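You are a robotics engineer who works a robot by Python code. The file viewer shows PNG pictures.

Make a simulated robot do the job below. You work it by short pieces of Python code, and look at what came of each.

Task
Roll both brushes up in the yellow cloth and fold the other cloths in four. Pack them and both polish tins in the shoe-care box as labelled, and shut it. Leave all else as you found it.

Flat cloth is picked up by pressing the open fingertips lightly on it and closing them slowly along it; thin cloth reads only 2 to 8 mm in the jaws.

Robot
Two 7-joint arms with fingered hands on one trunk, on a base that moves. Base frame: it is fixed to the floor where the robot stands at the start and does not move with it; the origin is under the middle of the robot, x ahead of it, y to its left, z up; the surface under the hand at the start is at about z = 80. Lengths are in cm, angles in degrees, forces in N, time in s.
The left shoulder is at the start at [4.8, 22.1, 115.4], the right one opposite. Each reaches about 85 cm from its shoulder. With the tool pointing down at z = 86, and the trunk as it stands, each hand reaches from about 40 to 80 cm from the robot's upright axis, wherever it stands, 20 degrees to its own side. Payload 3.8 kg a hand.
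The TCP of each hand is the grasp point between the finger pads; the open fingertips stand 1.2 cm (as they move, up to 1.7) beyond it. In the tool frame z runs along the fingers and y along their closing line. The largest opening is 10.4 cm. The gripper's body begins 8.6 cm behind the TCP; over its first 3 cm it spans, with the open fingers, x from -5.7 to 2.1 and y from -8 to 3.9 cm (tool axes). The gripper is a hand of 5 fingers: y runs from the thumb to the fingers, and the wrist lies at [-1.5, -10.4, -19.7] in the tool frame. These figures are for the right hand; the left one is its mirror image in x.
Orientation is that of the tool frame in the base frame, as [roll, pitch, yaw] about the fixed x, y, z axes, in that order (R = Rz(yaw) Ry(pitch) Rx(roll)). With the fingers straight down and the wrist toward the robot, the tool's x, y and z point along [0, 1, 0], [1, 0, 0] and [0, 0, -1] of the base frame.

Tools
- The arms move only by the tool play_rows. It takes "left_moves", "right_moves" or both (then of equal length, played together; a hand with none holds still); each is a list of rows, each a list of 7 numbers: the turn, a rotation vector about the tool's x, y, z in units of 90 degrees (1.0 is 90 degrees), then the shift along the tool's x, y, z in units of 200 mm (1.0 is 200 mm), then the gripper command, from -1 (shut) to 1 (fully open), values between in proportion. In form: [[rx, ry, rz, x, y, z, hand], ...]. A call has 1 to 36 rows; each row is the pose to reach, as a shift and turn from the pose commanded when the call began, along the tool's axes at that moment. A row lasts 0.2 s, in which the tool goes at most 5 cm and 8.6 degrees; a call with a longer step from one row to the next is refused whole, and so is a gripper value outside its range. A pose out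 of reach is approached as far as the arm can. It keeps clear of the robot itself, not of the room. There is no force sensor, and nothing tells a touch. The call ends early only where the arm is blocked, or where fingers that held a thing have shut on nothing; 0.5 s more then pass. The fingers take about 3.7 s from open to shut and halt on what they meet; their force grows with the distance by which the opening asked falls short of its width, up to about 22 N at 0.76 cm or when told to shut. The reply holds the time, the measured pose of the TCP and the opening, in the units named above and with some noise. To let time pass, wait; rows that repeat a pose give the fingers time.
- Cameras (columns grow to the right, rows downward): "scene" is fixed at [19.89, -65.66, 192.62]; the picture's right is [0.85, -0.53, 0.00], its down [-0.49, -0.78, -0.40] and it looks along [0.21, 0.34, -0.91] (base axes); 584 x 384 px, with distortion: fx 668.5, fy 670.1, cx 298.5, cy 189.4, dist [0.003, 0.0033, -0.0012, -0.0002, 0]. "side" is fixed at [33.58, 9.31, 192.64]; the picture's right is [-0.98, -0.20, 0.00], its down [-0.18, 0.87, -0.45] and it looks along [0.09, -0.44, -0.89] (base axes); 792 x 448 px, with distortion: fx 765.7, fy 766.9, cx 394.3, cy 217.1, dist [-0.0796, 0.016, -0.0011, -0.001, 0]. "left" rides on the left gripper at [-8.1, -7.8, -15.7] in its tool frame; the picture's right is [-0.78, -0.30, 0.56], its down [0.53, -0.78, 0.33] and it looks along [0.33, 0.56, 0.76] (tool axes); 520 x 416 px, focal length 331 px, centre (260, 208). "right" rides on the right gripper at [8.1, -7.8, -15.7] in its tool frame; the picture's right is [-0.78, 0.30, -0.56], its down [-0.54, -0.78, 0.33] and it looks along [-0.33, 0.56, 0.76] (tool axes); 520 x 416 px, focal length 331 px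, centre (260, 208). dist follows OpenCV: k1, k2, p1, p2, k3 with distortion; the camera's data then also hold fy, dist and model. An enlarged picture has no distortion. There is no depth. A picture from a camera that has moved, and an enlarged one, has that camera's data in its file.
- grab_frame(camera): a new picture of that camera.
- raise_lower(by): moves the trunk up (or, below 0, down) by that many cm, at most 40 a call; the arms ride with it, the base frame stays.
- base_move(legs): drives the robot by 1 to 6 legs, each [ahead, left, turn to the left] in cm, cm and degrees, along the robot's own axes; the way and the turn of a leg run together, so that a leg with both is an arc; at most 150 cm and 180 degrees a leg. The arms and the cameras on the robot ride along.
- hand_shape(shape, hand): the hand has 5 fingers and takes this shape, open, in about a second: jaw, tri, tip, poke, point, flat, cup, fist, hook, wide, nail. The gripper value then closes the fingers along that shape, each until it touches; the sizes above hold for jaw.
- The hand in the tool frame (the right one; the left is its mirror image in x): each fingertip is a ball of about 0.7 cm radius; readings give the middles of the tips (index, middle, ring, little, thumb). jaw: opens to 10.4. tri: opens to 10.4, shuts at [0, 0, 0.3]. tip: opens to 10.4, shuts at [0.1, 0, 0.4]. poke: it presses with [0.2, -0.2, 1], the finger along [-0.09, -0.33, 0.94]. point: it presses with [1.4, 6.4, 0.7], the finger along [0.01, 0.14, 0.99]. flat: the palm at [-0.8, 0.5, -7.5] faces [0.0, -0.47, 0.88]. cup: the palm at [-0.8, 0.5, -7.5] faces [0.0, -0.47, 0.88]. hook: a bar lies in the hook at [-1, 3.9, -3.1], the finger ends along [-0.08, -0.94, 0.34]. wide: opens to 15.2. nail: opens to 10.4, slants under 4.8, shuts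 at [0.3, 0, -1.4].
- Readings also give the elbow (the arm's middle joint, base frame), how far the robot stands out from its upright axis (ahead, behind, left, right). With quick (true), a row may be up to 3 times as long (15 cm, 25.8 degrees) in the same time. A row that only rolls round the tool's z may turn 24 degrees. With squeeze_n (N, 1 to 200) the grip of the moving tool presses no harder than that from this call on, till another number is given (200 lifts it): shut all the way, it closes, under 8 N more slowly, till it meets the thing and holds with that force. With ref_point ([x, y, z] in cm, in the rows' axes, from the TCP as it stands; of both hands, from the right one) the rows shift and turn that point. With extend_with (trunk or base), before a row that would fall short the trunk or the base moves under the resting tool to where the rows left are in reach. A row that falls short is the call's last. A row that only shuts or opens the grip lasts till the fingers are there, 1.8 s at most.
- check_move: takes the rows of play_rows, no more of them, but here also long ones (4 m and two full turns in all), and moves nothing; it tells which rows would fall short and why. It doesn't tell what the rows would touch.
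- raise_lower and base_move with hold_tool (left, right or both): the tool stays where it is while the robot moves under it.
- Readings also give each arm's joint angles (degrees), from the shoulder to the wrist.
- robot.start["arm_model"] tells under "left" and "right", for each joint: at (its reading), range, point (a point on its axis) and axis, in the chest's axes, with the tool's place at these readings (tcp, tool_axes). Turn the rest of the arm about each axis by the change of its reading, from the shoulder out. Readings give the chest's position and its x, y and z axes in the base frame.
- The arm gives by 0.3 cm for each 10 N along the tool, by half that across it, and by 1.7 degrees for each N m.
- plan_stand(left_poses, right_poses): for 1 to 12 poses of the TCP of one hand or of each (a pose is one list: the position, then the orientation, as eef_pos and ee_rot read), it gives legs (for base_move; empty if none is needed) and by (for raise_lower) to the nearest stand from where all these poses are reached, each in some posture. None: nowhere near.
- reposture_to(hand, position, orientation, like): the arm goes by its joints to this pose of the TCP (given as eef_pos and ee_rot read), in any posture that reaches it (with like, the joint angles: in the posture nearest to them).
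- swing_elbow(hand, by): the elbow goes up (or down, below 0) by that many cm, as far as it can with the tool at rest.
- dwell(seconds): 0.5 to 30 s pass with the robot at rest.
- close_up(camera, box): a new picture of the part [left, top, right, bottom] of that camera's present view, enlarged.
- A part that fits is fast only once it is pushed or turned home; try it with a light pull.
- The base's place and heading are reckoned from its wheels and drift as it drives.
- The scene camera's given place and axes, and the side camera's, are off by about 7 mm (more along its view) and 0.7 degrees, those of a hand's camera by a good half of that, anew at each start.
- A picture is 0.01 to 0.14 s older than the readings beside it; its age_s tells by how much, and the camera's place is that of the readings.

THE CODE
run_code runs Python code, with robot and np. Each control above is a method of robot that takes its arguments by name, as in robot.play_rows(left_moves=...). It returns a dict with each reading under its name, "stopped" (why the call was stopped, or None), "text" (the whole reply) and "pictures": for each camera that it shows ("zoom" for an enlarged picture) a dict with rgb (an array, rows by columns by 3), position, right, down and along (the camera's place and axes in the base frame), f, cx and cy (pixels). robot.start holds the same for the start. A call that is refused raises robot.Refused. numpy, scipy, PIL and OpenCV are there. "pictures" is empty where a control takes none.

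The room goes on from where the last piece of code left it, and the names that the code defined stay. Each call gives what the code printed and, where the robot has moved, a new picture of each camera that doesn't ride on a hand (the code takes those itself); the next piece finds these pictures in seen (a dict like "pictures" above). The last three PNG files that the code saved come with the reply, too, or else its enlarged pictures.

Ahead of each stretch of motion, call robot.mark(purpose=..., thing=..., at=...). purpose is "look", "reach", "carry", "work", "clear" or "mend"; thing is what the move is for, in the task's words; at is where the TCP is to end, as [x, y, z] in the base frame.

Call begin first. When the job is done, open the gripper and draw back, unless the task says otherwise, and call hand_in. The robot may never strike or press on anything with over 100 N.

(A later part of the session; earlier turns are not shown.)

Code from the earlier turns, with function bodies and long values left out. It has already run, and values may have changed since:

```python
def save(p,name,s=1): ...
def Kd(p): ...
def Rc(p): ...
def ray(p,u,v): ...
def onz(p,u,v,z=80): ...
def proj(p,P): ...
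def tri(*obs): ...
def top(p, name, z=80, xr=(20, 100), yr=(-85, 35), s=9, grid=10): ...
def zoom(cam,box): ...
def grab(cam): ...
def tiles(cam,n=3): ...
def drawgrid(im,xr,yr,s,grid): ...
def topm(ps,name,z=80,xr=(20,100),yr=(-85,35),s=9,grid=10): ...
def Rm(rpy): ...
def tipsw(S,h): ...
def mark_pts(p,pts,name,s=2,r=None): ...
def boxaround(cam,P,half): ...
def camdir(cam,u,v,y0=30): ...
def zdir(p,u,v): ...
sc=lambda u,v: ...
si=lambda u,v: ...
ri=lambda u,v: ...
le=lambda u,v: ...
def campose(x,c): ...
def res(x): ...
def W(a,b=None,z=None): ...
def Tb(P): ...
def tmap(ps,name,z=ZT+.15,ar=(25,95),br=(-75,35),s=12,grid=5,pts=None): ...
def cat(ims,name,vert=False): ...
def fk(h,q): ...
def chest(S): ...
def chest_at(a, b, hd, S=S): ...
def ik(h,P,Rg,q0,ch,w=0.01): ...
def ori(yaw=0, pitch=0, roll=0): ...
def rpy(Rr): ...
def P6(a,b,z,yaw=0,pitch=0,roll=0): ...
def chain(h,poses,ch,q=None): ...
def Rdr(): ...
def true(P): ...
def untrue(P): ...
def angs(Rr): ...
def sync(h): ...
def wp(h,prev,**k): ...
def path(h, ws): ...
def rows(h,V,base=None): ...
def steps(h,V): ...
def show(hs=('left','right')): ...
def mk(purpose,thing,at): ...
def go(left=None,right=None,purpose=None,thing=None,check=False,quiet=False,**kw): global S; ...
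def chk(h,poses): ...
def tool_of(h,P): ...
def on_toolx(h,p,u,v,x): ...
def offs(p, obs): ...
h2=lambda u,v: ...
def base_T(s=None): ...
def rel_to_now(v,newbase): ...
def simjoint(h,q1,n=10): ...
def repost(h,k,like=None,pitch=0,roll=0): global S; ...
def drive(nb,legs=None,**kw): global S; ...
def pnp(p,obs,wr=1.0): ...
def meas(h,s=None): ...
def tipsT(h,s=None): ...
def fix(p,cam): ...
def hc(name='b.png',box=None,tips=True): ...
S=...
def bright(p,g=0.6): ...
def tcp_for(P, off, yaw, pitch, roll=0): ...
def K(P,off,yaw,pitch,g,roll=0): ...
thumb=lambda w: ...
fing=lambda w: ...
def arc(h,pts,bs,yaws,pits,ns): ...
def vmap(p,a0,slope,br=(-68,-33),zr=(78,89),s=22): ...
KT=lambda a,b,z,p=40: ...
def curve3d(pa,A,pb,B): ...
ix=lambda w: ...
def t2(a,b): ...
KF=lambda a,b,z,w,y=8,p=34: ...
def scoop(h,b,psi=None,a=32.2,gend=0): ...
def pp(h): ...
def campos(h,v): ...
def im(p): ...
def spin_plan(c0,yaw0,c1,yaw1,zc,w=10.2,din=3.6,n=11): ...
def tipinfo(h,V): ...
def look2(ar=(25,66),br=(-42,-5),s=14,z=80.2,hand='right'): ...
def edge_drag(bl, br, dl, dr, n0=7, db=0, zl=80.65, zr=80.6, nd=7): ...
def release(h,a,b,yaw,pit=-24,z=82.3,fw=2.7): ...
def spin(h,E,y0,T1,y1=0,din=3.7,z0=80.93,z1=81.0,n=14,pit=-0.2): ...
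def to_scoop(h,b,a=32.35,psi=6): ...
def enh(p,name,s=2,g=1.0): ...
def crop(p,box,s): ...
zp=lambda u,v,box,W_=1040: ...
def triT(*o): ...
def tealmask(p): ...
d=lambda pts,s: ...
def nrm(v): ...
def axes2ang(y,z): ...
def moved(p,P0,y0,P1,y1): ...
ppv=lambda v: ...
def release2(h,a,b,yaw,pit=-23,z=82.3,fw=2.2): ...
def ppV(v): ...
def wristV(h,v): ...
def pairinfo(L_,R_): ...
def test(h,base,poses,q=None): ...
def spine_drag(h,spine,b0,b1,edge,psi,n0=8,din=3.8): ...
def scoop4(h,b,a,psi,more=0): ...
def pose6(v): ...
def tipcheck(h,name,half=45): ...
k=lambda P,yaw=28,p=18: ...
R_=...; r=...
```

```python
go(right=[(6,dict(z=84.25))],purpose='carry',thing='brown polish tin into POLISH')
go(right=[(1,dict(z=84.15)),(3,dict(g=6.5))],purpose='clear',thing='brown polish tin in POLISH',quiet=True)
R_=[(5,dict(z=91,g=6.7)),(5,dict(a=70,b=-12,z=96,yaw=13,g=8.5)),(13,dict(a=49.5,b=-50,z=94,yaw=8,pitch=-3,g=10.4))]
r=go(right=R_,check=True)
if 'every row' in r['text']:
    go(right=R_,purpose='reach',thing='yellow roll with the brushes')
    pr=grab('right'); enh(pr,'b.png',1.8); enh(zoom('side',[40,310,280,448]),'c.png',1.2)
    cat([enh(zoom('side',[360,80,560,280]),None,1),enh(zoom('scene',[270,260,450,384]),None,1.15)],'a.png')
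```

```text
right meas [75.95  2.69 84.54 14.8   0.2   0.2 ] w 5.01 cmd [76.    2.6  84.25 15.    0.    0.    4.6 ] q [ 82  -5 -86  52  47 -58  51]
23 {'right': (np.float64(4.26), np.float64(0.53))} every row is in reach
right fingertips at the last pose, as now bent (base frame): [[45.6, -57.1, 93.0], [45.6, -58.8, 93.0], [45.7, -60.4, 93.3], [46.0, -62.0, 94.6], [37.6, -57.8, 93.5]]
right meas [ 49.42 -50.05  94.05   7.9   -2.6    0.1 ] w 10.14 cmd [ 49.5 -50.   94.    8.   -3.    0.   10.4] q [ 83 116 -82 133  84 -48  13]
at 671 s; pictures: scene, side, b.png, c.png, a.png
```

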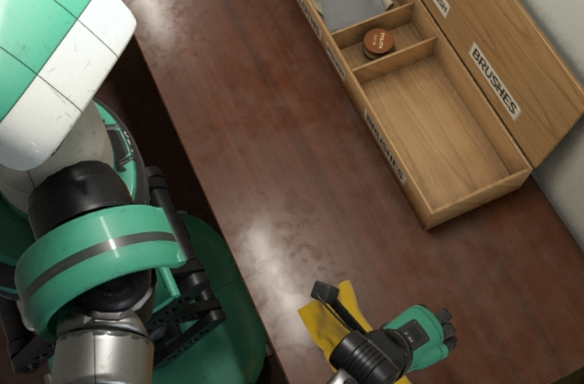

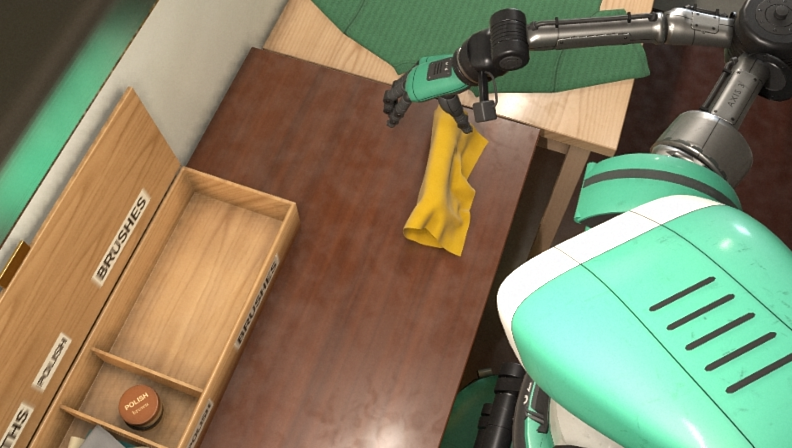

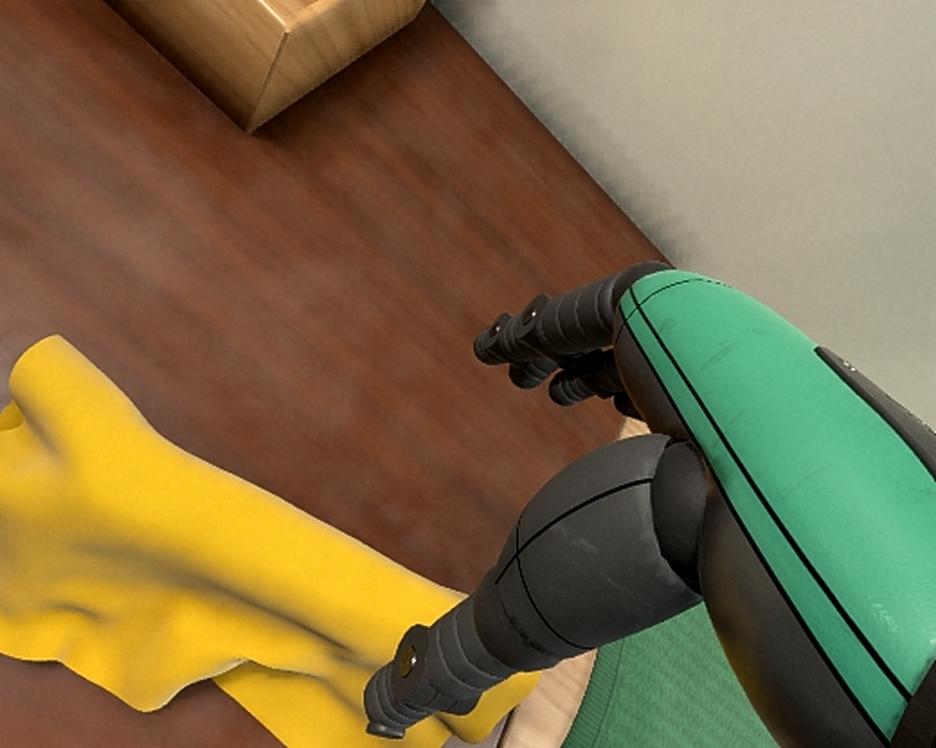

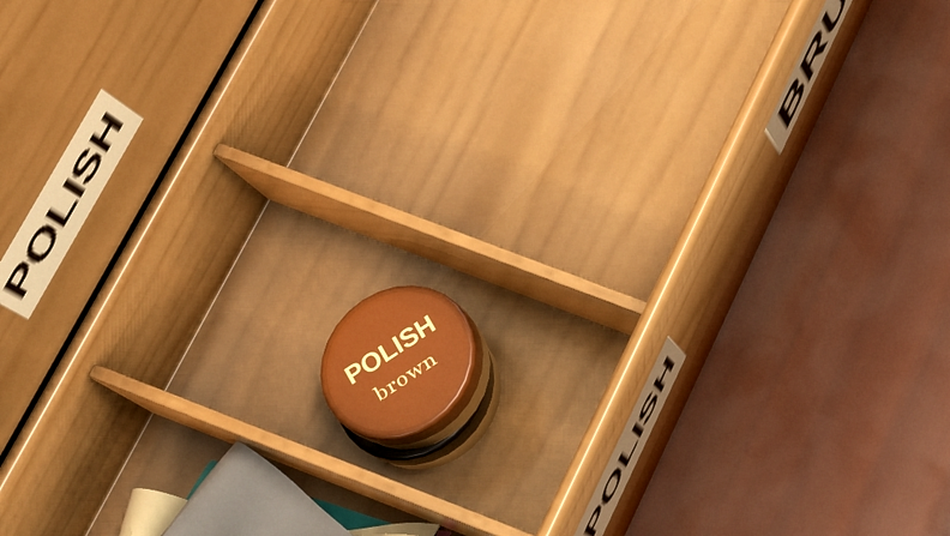

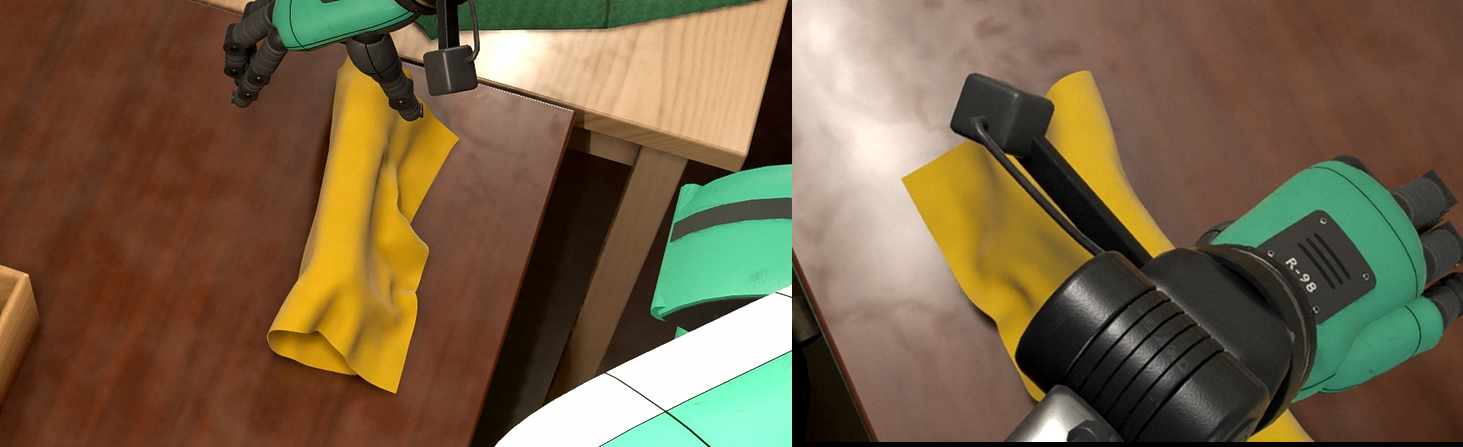

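```python
pr=grab('right'); p1=zoom('scene',[270,260,450,384]); p2=zoom('side',[360,80,560,280])
cat([tmap([p],None,83,(34,58),(-66,-34),15,grid=2) for p in (pr,p2,p1)],'a.png')
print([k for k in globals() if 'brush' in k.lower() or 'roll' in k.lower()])
```

```text
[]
at 671 s; pictures: a.png
```

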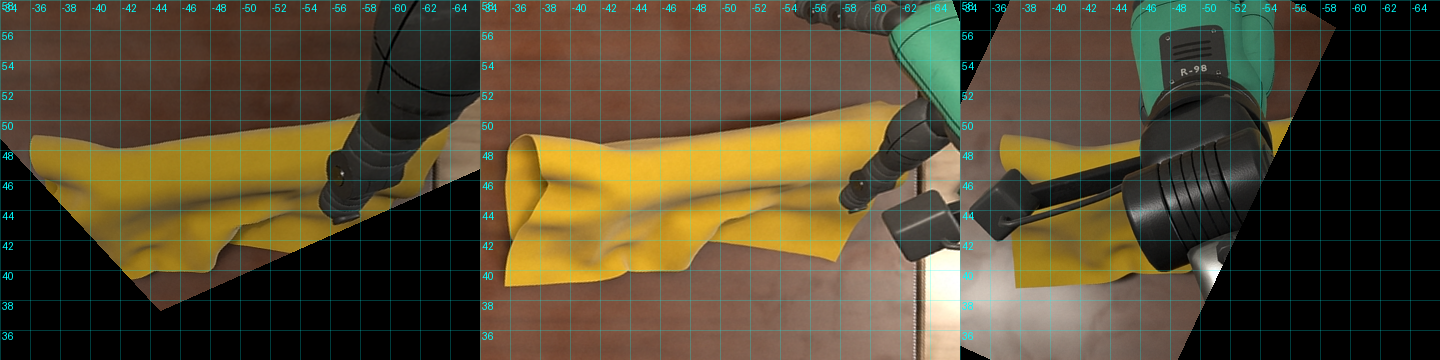

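```python
R_=[(4,dict(a=46.8,b=-49.8,z=89,yaw=9,pitch=-1)),(5,dict(a=46.5,b=-49.7,z=81.9,pitch=0,g=10.2)),(14,dict(g=3.2)),(2,dict(g=3.2))]
r=go(right=R_,check=True)
if 'every row' in r['text']:
    go(right=R_,purpose='reach',thing='yellow roll with the brushes',squeeze_n=10)
    print(S['right_fingertips']); pr=grab('right'); enh(pr,'b.png',1.8)
    cat([enh(zoom('side',[360,80,560,280]),None,1),enh(zoom('scene',[270,260,450,384]),None,1.15)],'a.png')
```

```text
25 {'right': (np.float64(1.87), np.float64(0.7))} every row is in reach
right fingertips at the last pose, as now bent (base frame): [[44.6, -56.3, 81.2], [44.7, -58.0, 81.1], [44.9, -59.7, 81.5], [44.6, -61.2, 83.4], [32.9, -57.3, 81.3]]
right meas [ 46.43 -49.64  81.97   9.1    0.1    0.1 ] w 3.99 cmd [ 46.5 -49.7  81.9   9.    0.    0.    3.2] q [  78  114 -104  132   57  -25   24]
[[0.59, 2.86, 0.41], [-1.18, 2.78, 0.46], [-2.82, 2.61, 0.16], [-4.34, 2.54, -1.19], [0.05, -2.53, 0.35]]
at 679 s; pictures: scene, side, b.png, a.png
```

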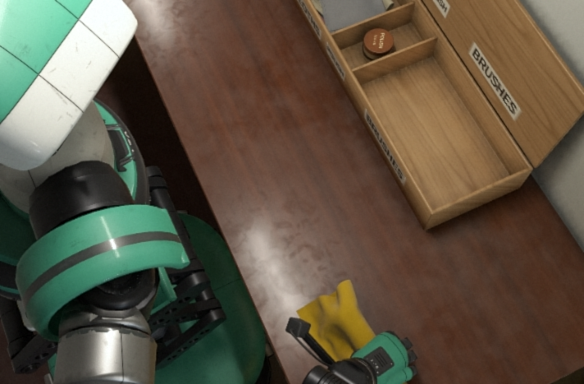

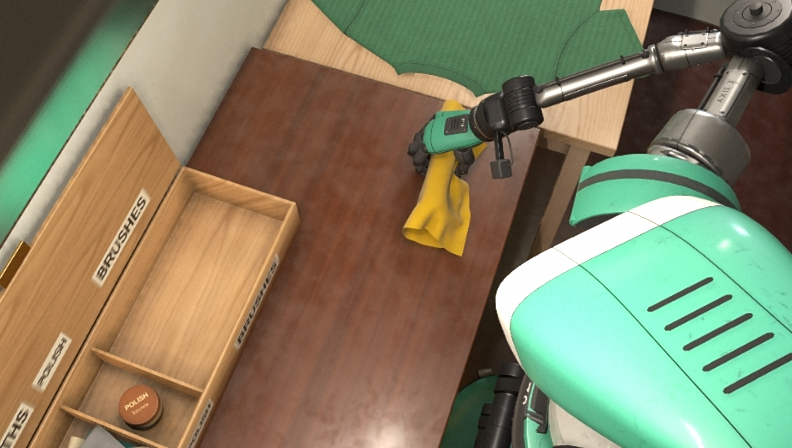

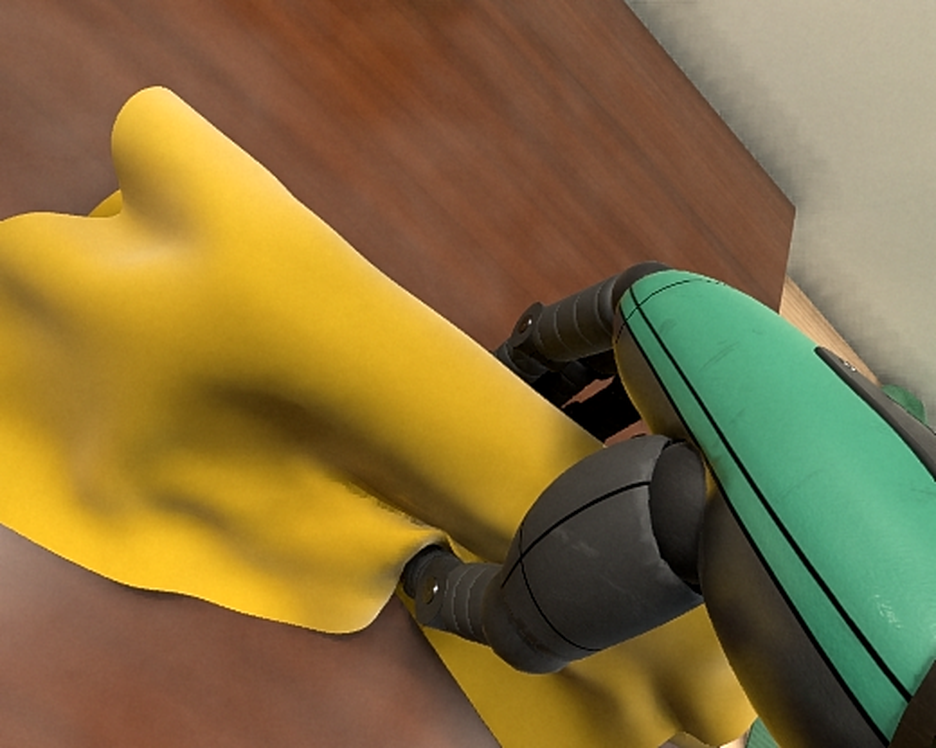

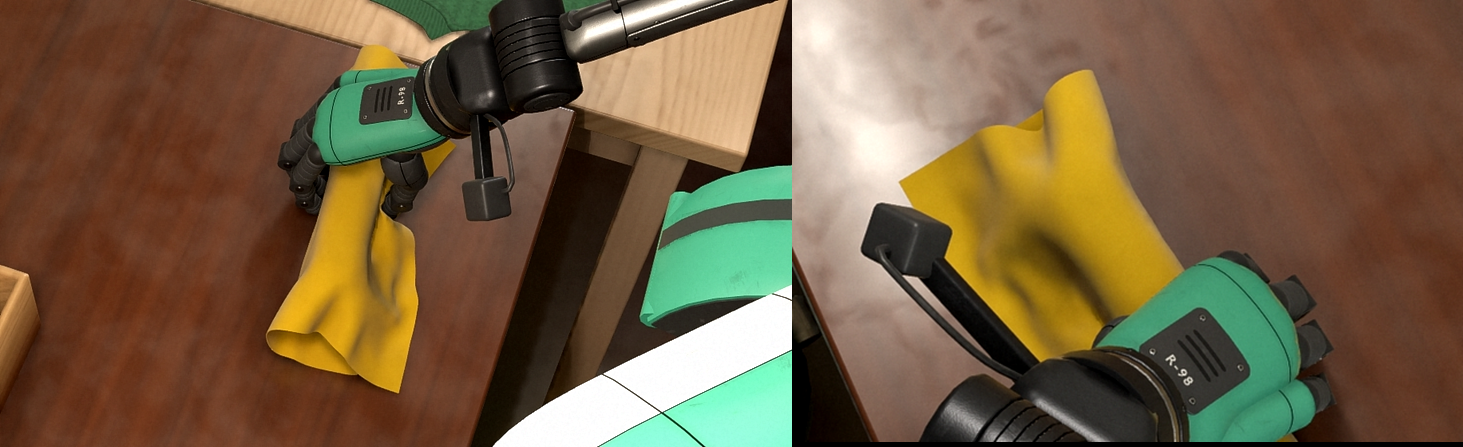

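```python
o,r=ray(pr,*d([(450,322)],1.8)[0]); print([Tb(o+r*(z-o[2])/r[2]).round(1).tolist() for z in (84,85,86,87)])
R_=[(8,dict(a=47.5,z=88.5))]
go(right=R_,purpose='carry',thing='yellow roll with the brushes')
print(S['right_fingertips']); pr=grab('right'); enh(pr,'b.png',1.8)
cat([enh(zoom('side',[360,60,560,260]),None,1),enh(zoom('scene',[270,240,450,384]),None,1.15)],'a.png')
```

```text
[[49.5, -45.8, 84.0], [48.6, -45.6, 85.0], [47.7, -45.4, 86.0], [46.8, -45.2, 87.0]]
right meas [ 47.42 -49.69  88.54   9.1    0.1    0.1 ] w 3.96 cmd [ 47.5 -49.7  88.5   9.    0.    0.    3.2] q [ 79 119 -92 136  74 -34  14]
[[0.59, 2.86, 0.41], [-1.18, 2.78, 0.46], [-2.75, 2.55, -0.08], [-4.34, 2.54, -1.19], [0.05, -2.53, 0.35]]
at 681 s; pictures: scene, side, b.png, a.png
```

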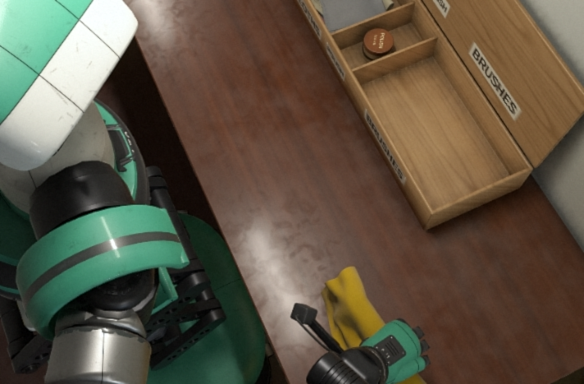

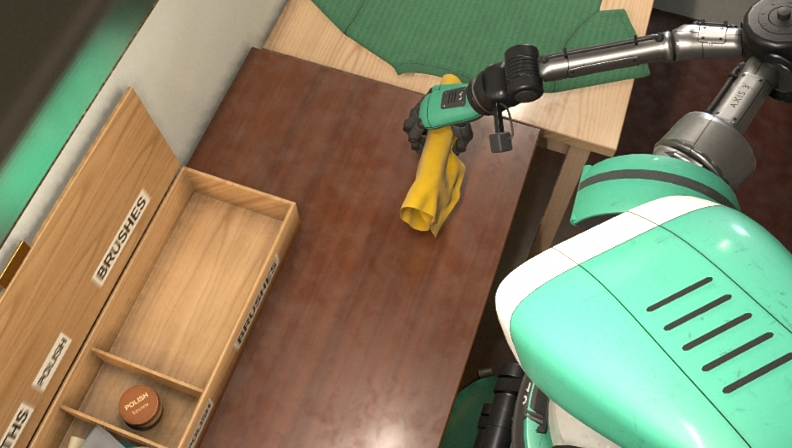

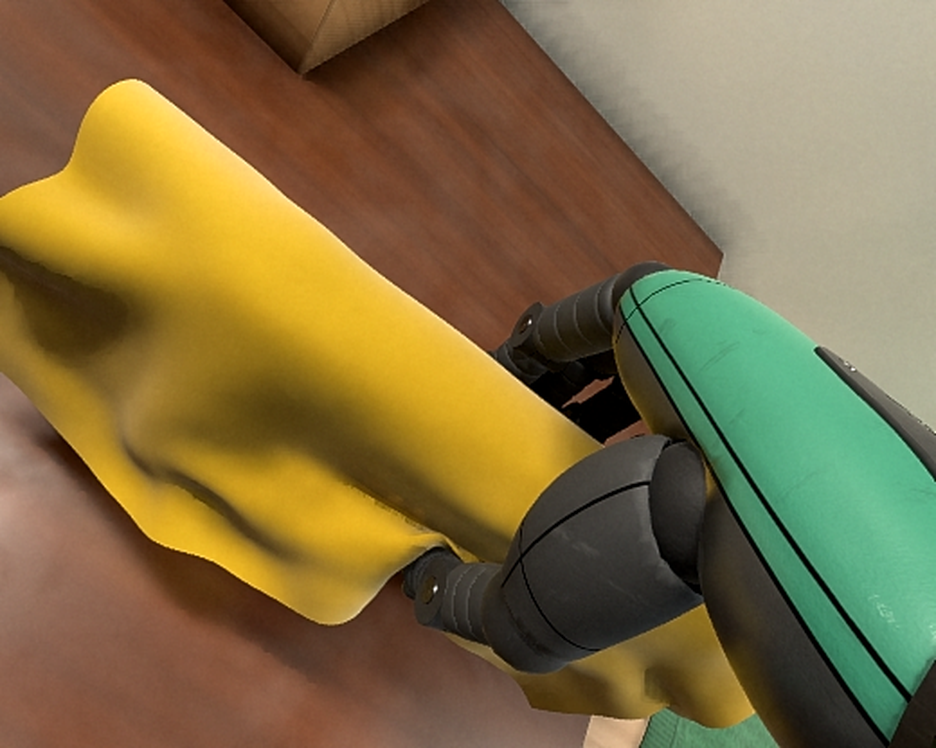

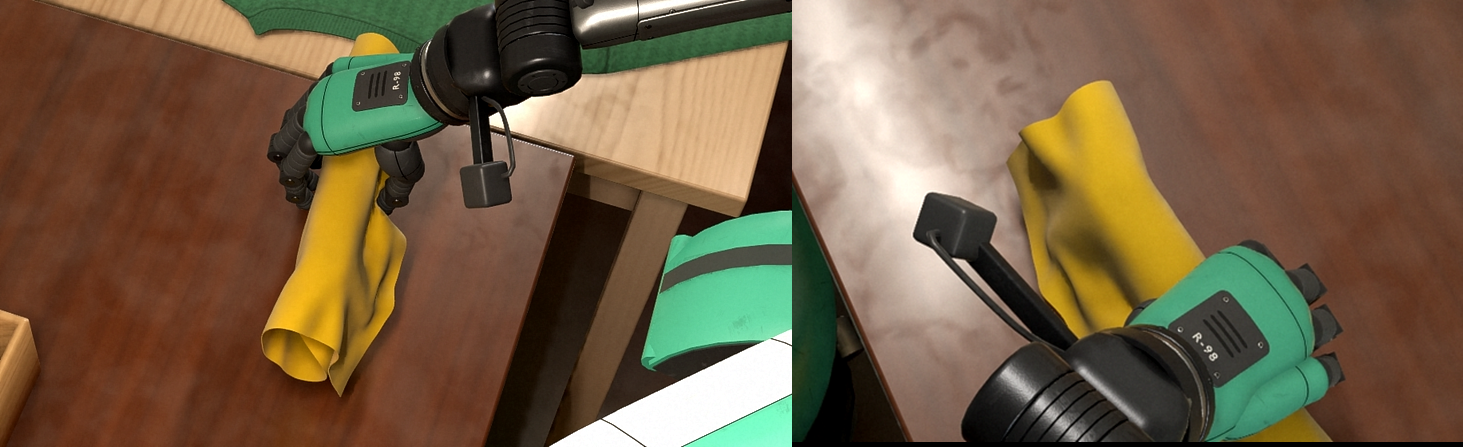

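```python
R_=[(6,dict(a=53,b=-46,z=95.5,yaw=7)),(12,dict(a=75.5,b=-21,z=96.3,yaw=1)),(5,dict(a=78,b=-17.9,z=93.5,yaw=0))]
r=go(right=R_,check=True)
if 'every row' in r['text']:
    go(right=R_,purpose='carry',thing='yellow roll into BRUSHES')
    print(S['right_fingertips']); pr=grab('right'); enh(pr,'b.png',1.6)
    cat([tmap([p],None,94,(62,88),(-38,2),14) for p in (zoom('side',[40,130,340,400]),zoom('scene',[330,30,560,240]))],'a.png')
```

```text
23 {'right': (np.float64(3.54), np.float64(0.59))} every row is in reach
right fingertips at the last pose, as now bent (base frame): [[77.0, -29.3, 92.7], [76.7, -30.9, 92.7], [76.2, -32.6, 93.1], [76.0, -34.1, 94.3], [71.4, -29.1, 92.8]]
right meas [ 77.94 -17.88  93.49   0.4   -0.    -0.1 ] w 3.84 cmd [ 78.  -17.9  93.5   0.    0.    0.    3.2] q [ 88  28 -81  81  51 -71  56]
[[0.57, 2.82, 0.39], [-1.03, 2.8, 0.4], [-2.88, 2.48, 0.14], [-4.35, 2.4, -1.16], [0.05, -2.53, 0.35]]
at 686 s; pictures: scene, side, b.png, a.png
```

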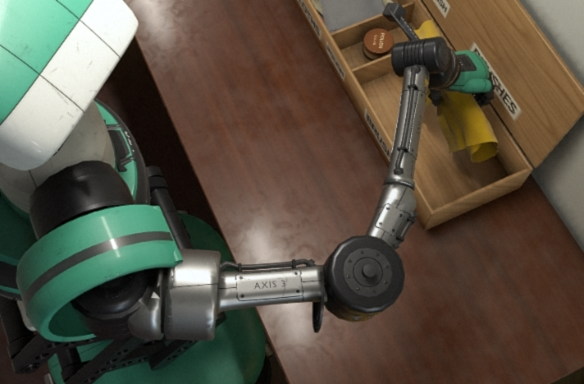

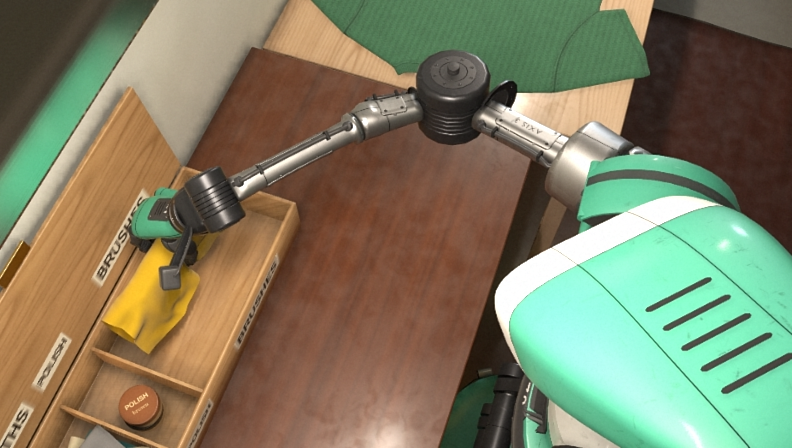

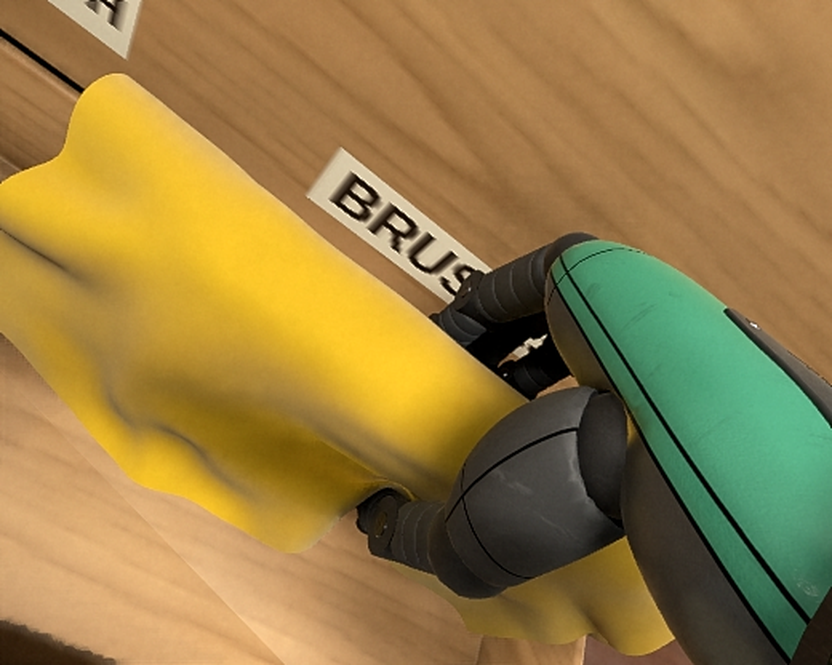

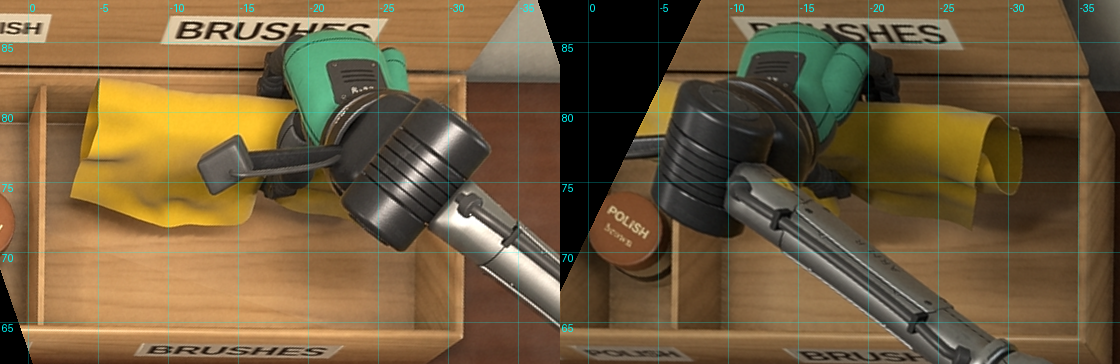

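```python
R_=[(5,dict(a=78,b=-18.5,z=87.3,yaw=1)),(4,dict(a=76.3,z=84.3)),(5,dict(a=74.3,z=82.75))]
r=go(right=R_,check=True)
if 'every row' in r['text']:
    go(right=R_,purpose='carry',thing='yellow roll into BRUSHES')
    print(S['right_fingertips']); pr=grab('right'); enh(pr,'b.png',1.6)
    cat([enh(zoom('side',[70,180,320,400]),None,1),enh(zoom('scene',[350,50,550,230]),None,1.15)],'a.png')
```

```text
14 {'right': (np.float64(1.51), np.float64(0.28))} every row is in reach
right fingertips at the last pose, as now bent (base frame): [[73.1, -29.3, 81.9], [72.8, -31.0, 81.9], [72.5, -32.7, 82.2], [72.2, -34.2, 83.5], [67.7, -29.3, 82.0]]
right meas [ 74.28 -18.47  82.8    0.9   -0.    -0.2 ] w 3.84 cmd [ 74.3  -18.5   82.75   1.     0.     0.     3.2 ] q [ 80  32 -87  87  42 -63  65]
[[0.57, 2.82, 0.39], [-1.03, 2.8, 0.4], [-2.88, 2.48, 0.14], [-4.35, 2.4, -1.16], [0.05, -2.53, 0.35]]
at 690 s; pictures: scene, side, b.png, a.png
```

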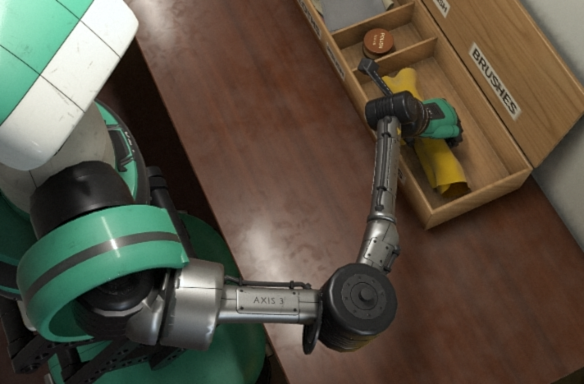

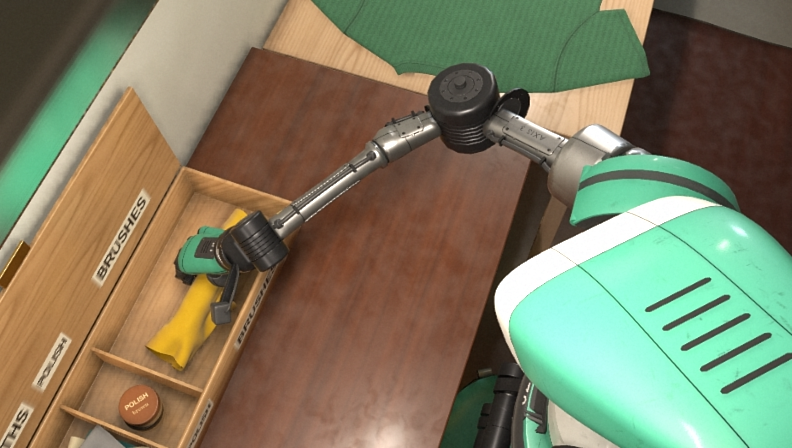

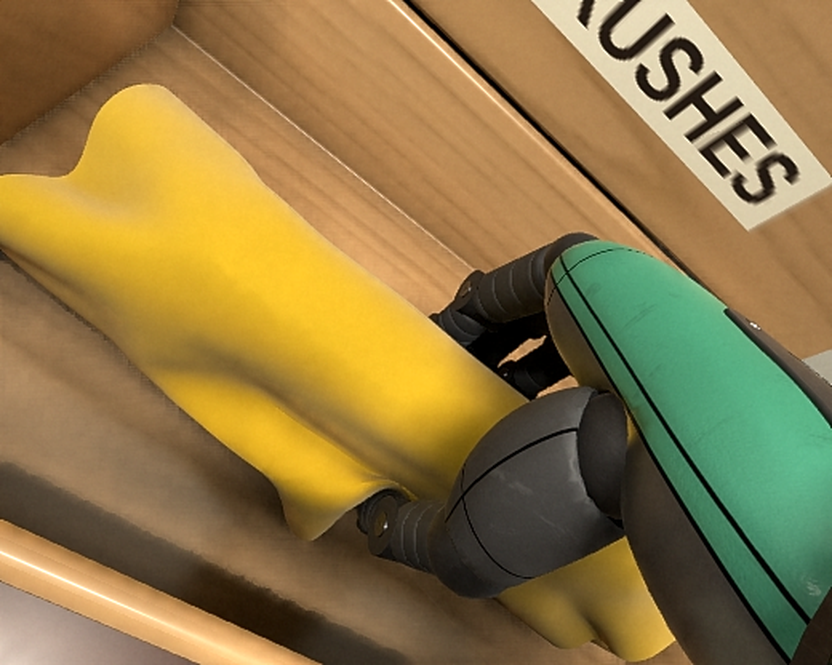

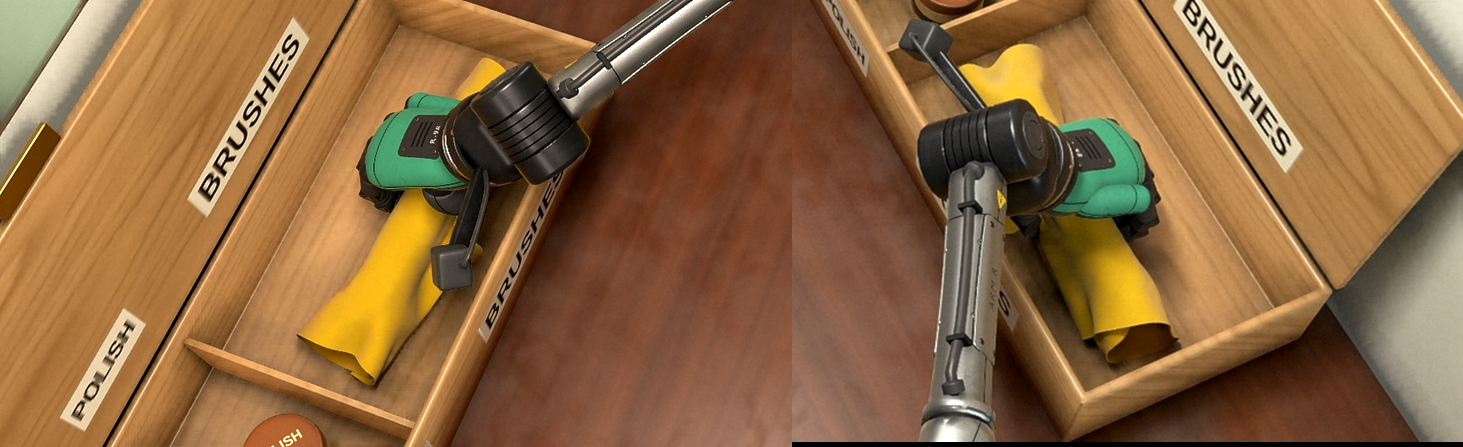

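```python
R_=[(1,dict(z=82.65)),(5,dict(g=5.6)),(5,dict(g=8.4,z=82.9)),(6,dict(z=93,g=8.4))]
go(right=R_,purpose='clear',thing='yellow roll in BRUSHES')
pr=grab('right'); enh(pr,'b.png',1.6)
cat([enh(zoom('side',[70,180,320,400]),None,1),enh(zoom('scene',[350,50,550,230]),None,1.15)],'a.png')
pl=grab('left'); enh(pl,'c.png',1.6)
```

```text
right meas [ 74.22 -18.47  93.02   0.9   -0.1   -0.2 ] w 8.34 cmd [ 74.3 -18.5  93.    1.    0.    0.    8.4] q [ 87  34 -82  92  50 -73  60]
at 695 s; pictures: scene, side, b.png, a.png, c.png
```

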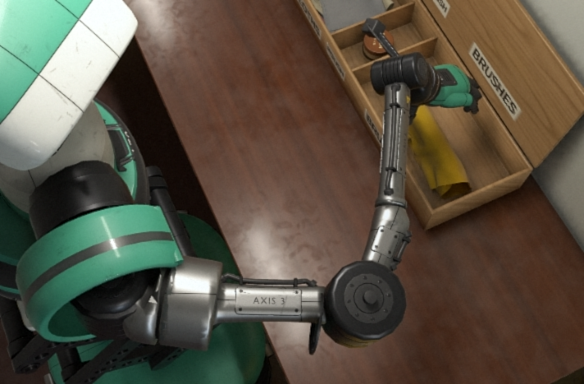

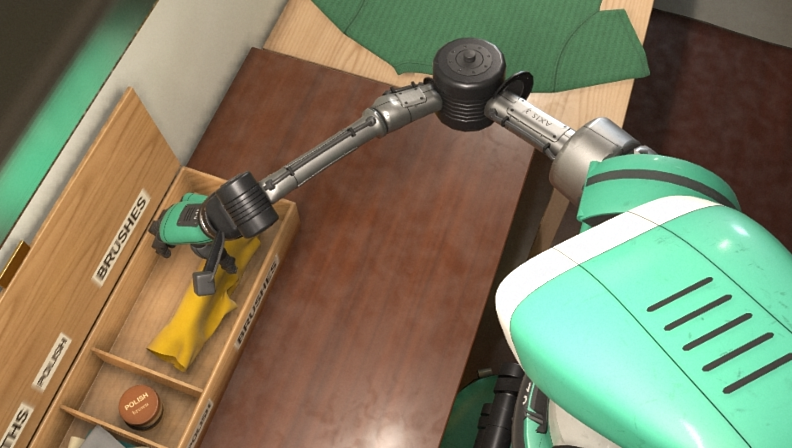

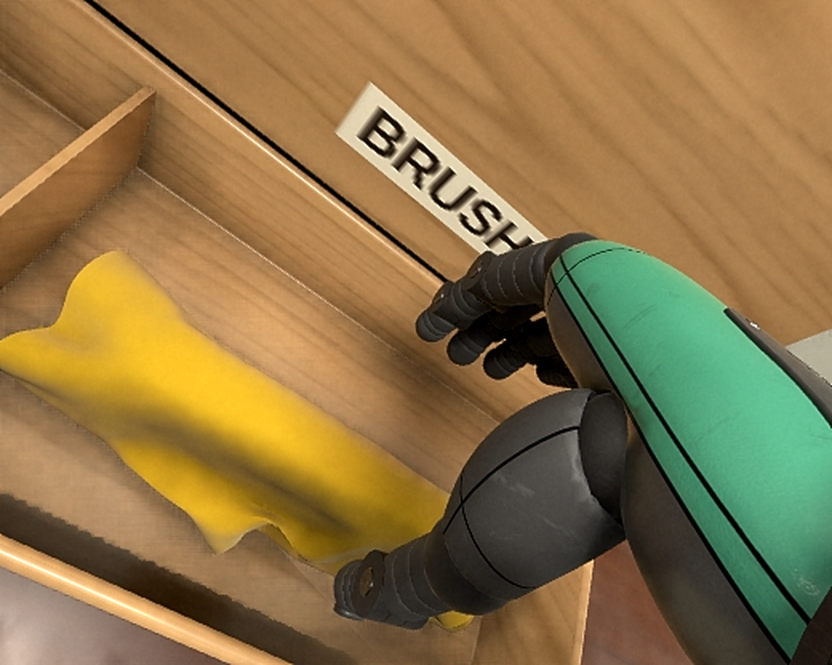

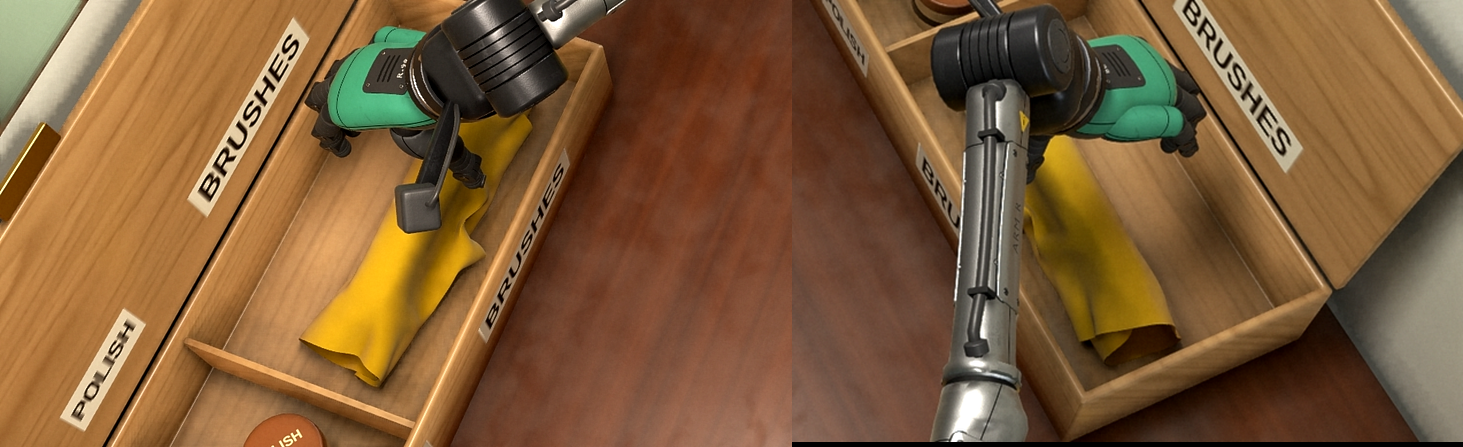

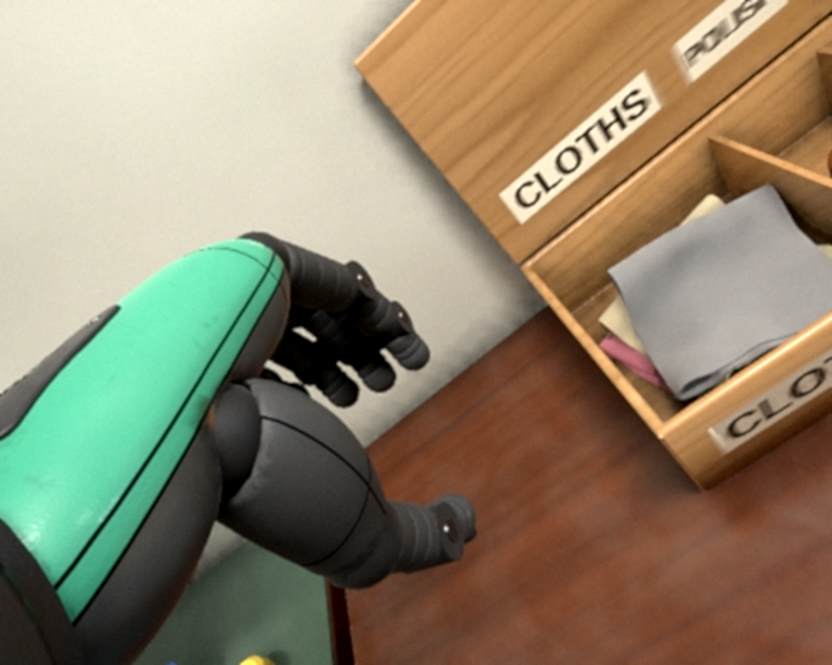

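```python
zt=zoom('side',[0,215,130,300]); zc=zoom('side',[85,70,275,190]); sc=zoom('scene',[470,70,584,200]); lc=zoom('left',[190,0,370,200])
cat([enh(zt,None,1),enh(zc,None,1)],'a.png'); enh(sc,'b.png',1.8); enh(lc,'c.png',1.8)
print(zt['rgb'].shape,zc['rgb'].shape,sc['rgb'].shape,lc['rgb'].shape)
```

```text
(447, 792, 3) (447, 792, 3) (385, 584, 3) (416, 520, 3)
at 695 s; pictures: a.png, b.png, c.png
```

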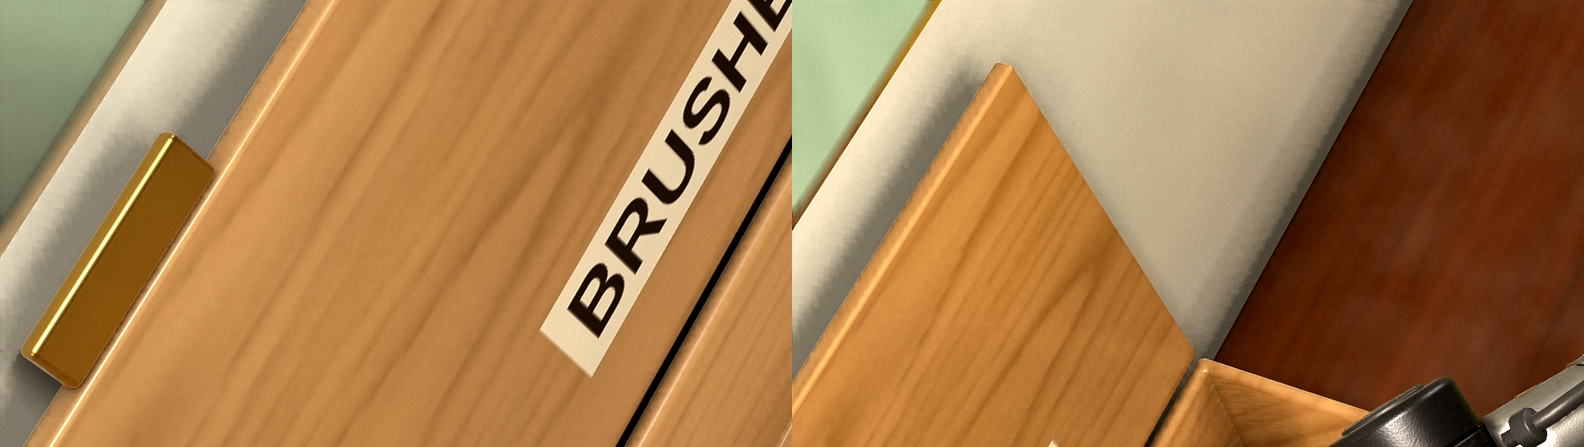

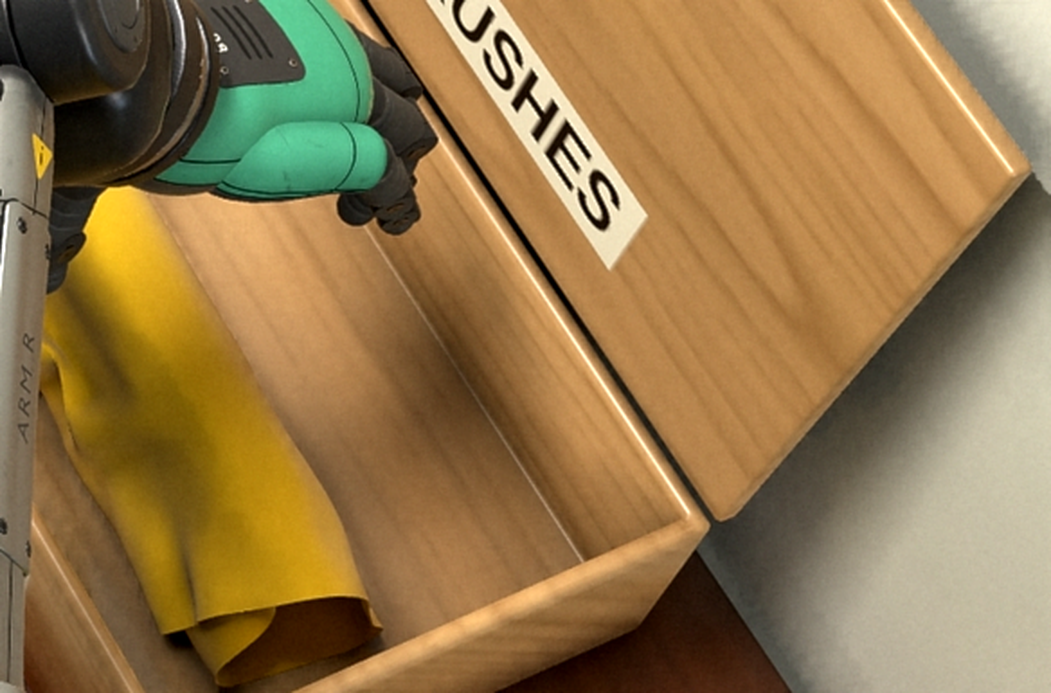

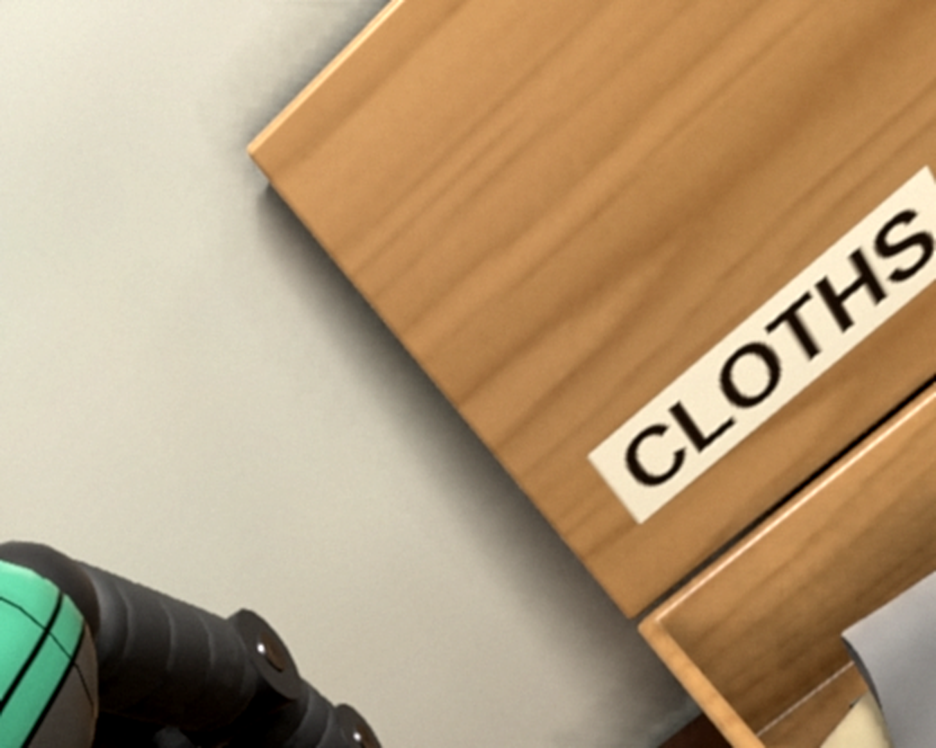

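```python
D1=lambda u,v:d([(u,v)],1.8)[0]
print('top front',triT((zc,1009-792,66),(sc,*D1(1016,178))))
print('top back',triT((zc,995-792,63),(sc,*D1(1031,170))))
print('lid foot front',triT((zc,1196-792,358),(sc,*D1(714,518))))
print('box back corner',triT((zc,1203-792,360),(sc,*D1(708,522))))
print('table far edge',Tb(onz(zc,1410-792,0,79.9)).round(2),Tb(onz(zc,1214-792,358,79.9)).round(2),Tb(onz(sc,*D1(790,690),79.9)).round(2))
for n,uv in [('tab base R',(213,168)),('tab base L',(76,388)),('tab top front R',(170,137)),('tab top front L',(33,356)),('tab top back R',(161,131)),('lid top front',(330,10)),('lid top back',(308,0))]:
    o,r=ray(zt,*uv); print(n,[Tb(o+r*(z-o[2])/r[2]).round(1).tolist() for z in (107,108,109,110,111)])
pf=grab('side')
for uv in [(0,215),(90,80),(150,0),(0,140),(95,0)]:
    o,r=ray(pf,*uv); O=Tb(o); Rr=Tb(r); print(uv,[(O+Rr*(a-O[0])/Rr[0]).round(1).tolist() for a in (88.7,)])
enh(zoom('side',[0,0,300,260]),'a.png',1.4)
```

```text
top front (array([ 88.2, -34.2, 107.7]), [0.03, 0.03])
top back (array([ 88.8, -34.1, 107.7]), [0.05, 0.05])
lid foot front (array([ 86. , -33.9,  87.8]), [0.04, 0.04])
box back corner (array([ 85.7, -34. ,  87.8]), [0.08, 0.08])
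table far edge [ 89.06 -59.94  79.9 ] [ 89.11 -37.78  79.9 ] [ 89.08 -38.38  79.9 ]
tab base R [[89.3, -8.2, 107.0], [88.7, -8.0, 108.0], [88.0, -7.7, 109.0], [87.4, -7.4, 110.0], [86.7, -7.2, 111.0]]
tab base L [[89.4, -2.2, 107.0], [88.7, -2.0, 108.0], [88.0, -1.8, 109.0], [87.4, -1.6, 110.0], [86.7, -1.4, 111.0]]
tab top front R [[90.8, -8.6, 107.0], [90.1, -8.3, 108.0], [89.4, -8.1, 109.0], [88.8, -7.8, 110.0], [88.1, -7.6, 111.0]]
tab top front L [[90.8, -2.5, 107.0], [90.1, -2.3, 108.0], [89.4, -2.2, 109.0], [88.8, -2.0, 110.0], [88.1, -1.8, 111.0]]
tab top back R [[91.1, -8.7, 107.0], [90.4, -8.4, 108.0], [89.7, -8.1, 109.0], [89.0, -7.9, 110.0], [88.4, -7.6, 111.0]]
lid top front [[88.9, -12.9, 107.0], [88.2, -12.6, 108.0], [87.6, -12.3, 109.0], [86.9, -12.0, 110.0], [86.3, -11.7, 111.0]]
lid top back [[89.6, -13.0, 107.0], [88.9, -12.7, 108.0], [88.2, -12.4, 109.0], [87.6, -12.0, 110.0], [86.9, -11.7, 111.0]]
(0, 215) [[88.7, -8.1, 116.6]]
(90, 80) [[88.7, -29.0, 115.9]]
(150, 0) [[88.7, -44.6, 114.3]]
(0, 140) [[88.7, -14.2, 123.7]]
(95, 0) [[88.7, -35.6, 123.6]]
at 695 s; pictures: a.png
```

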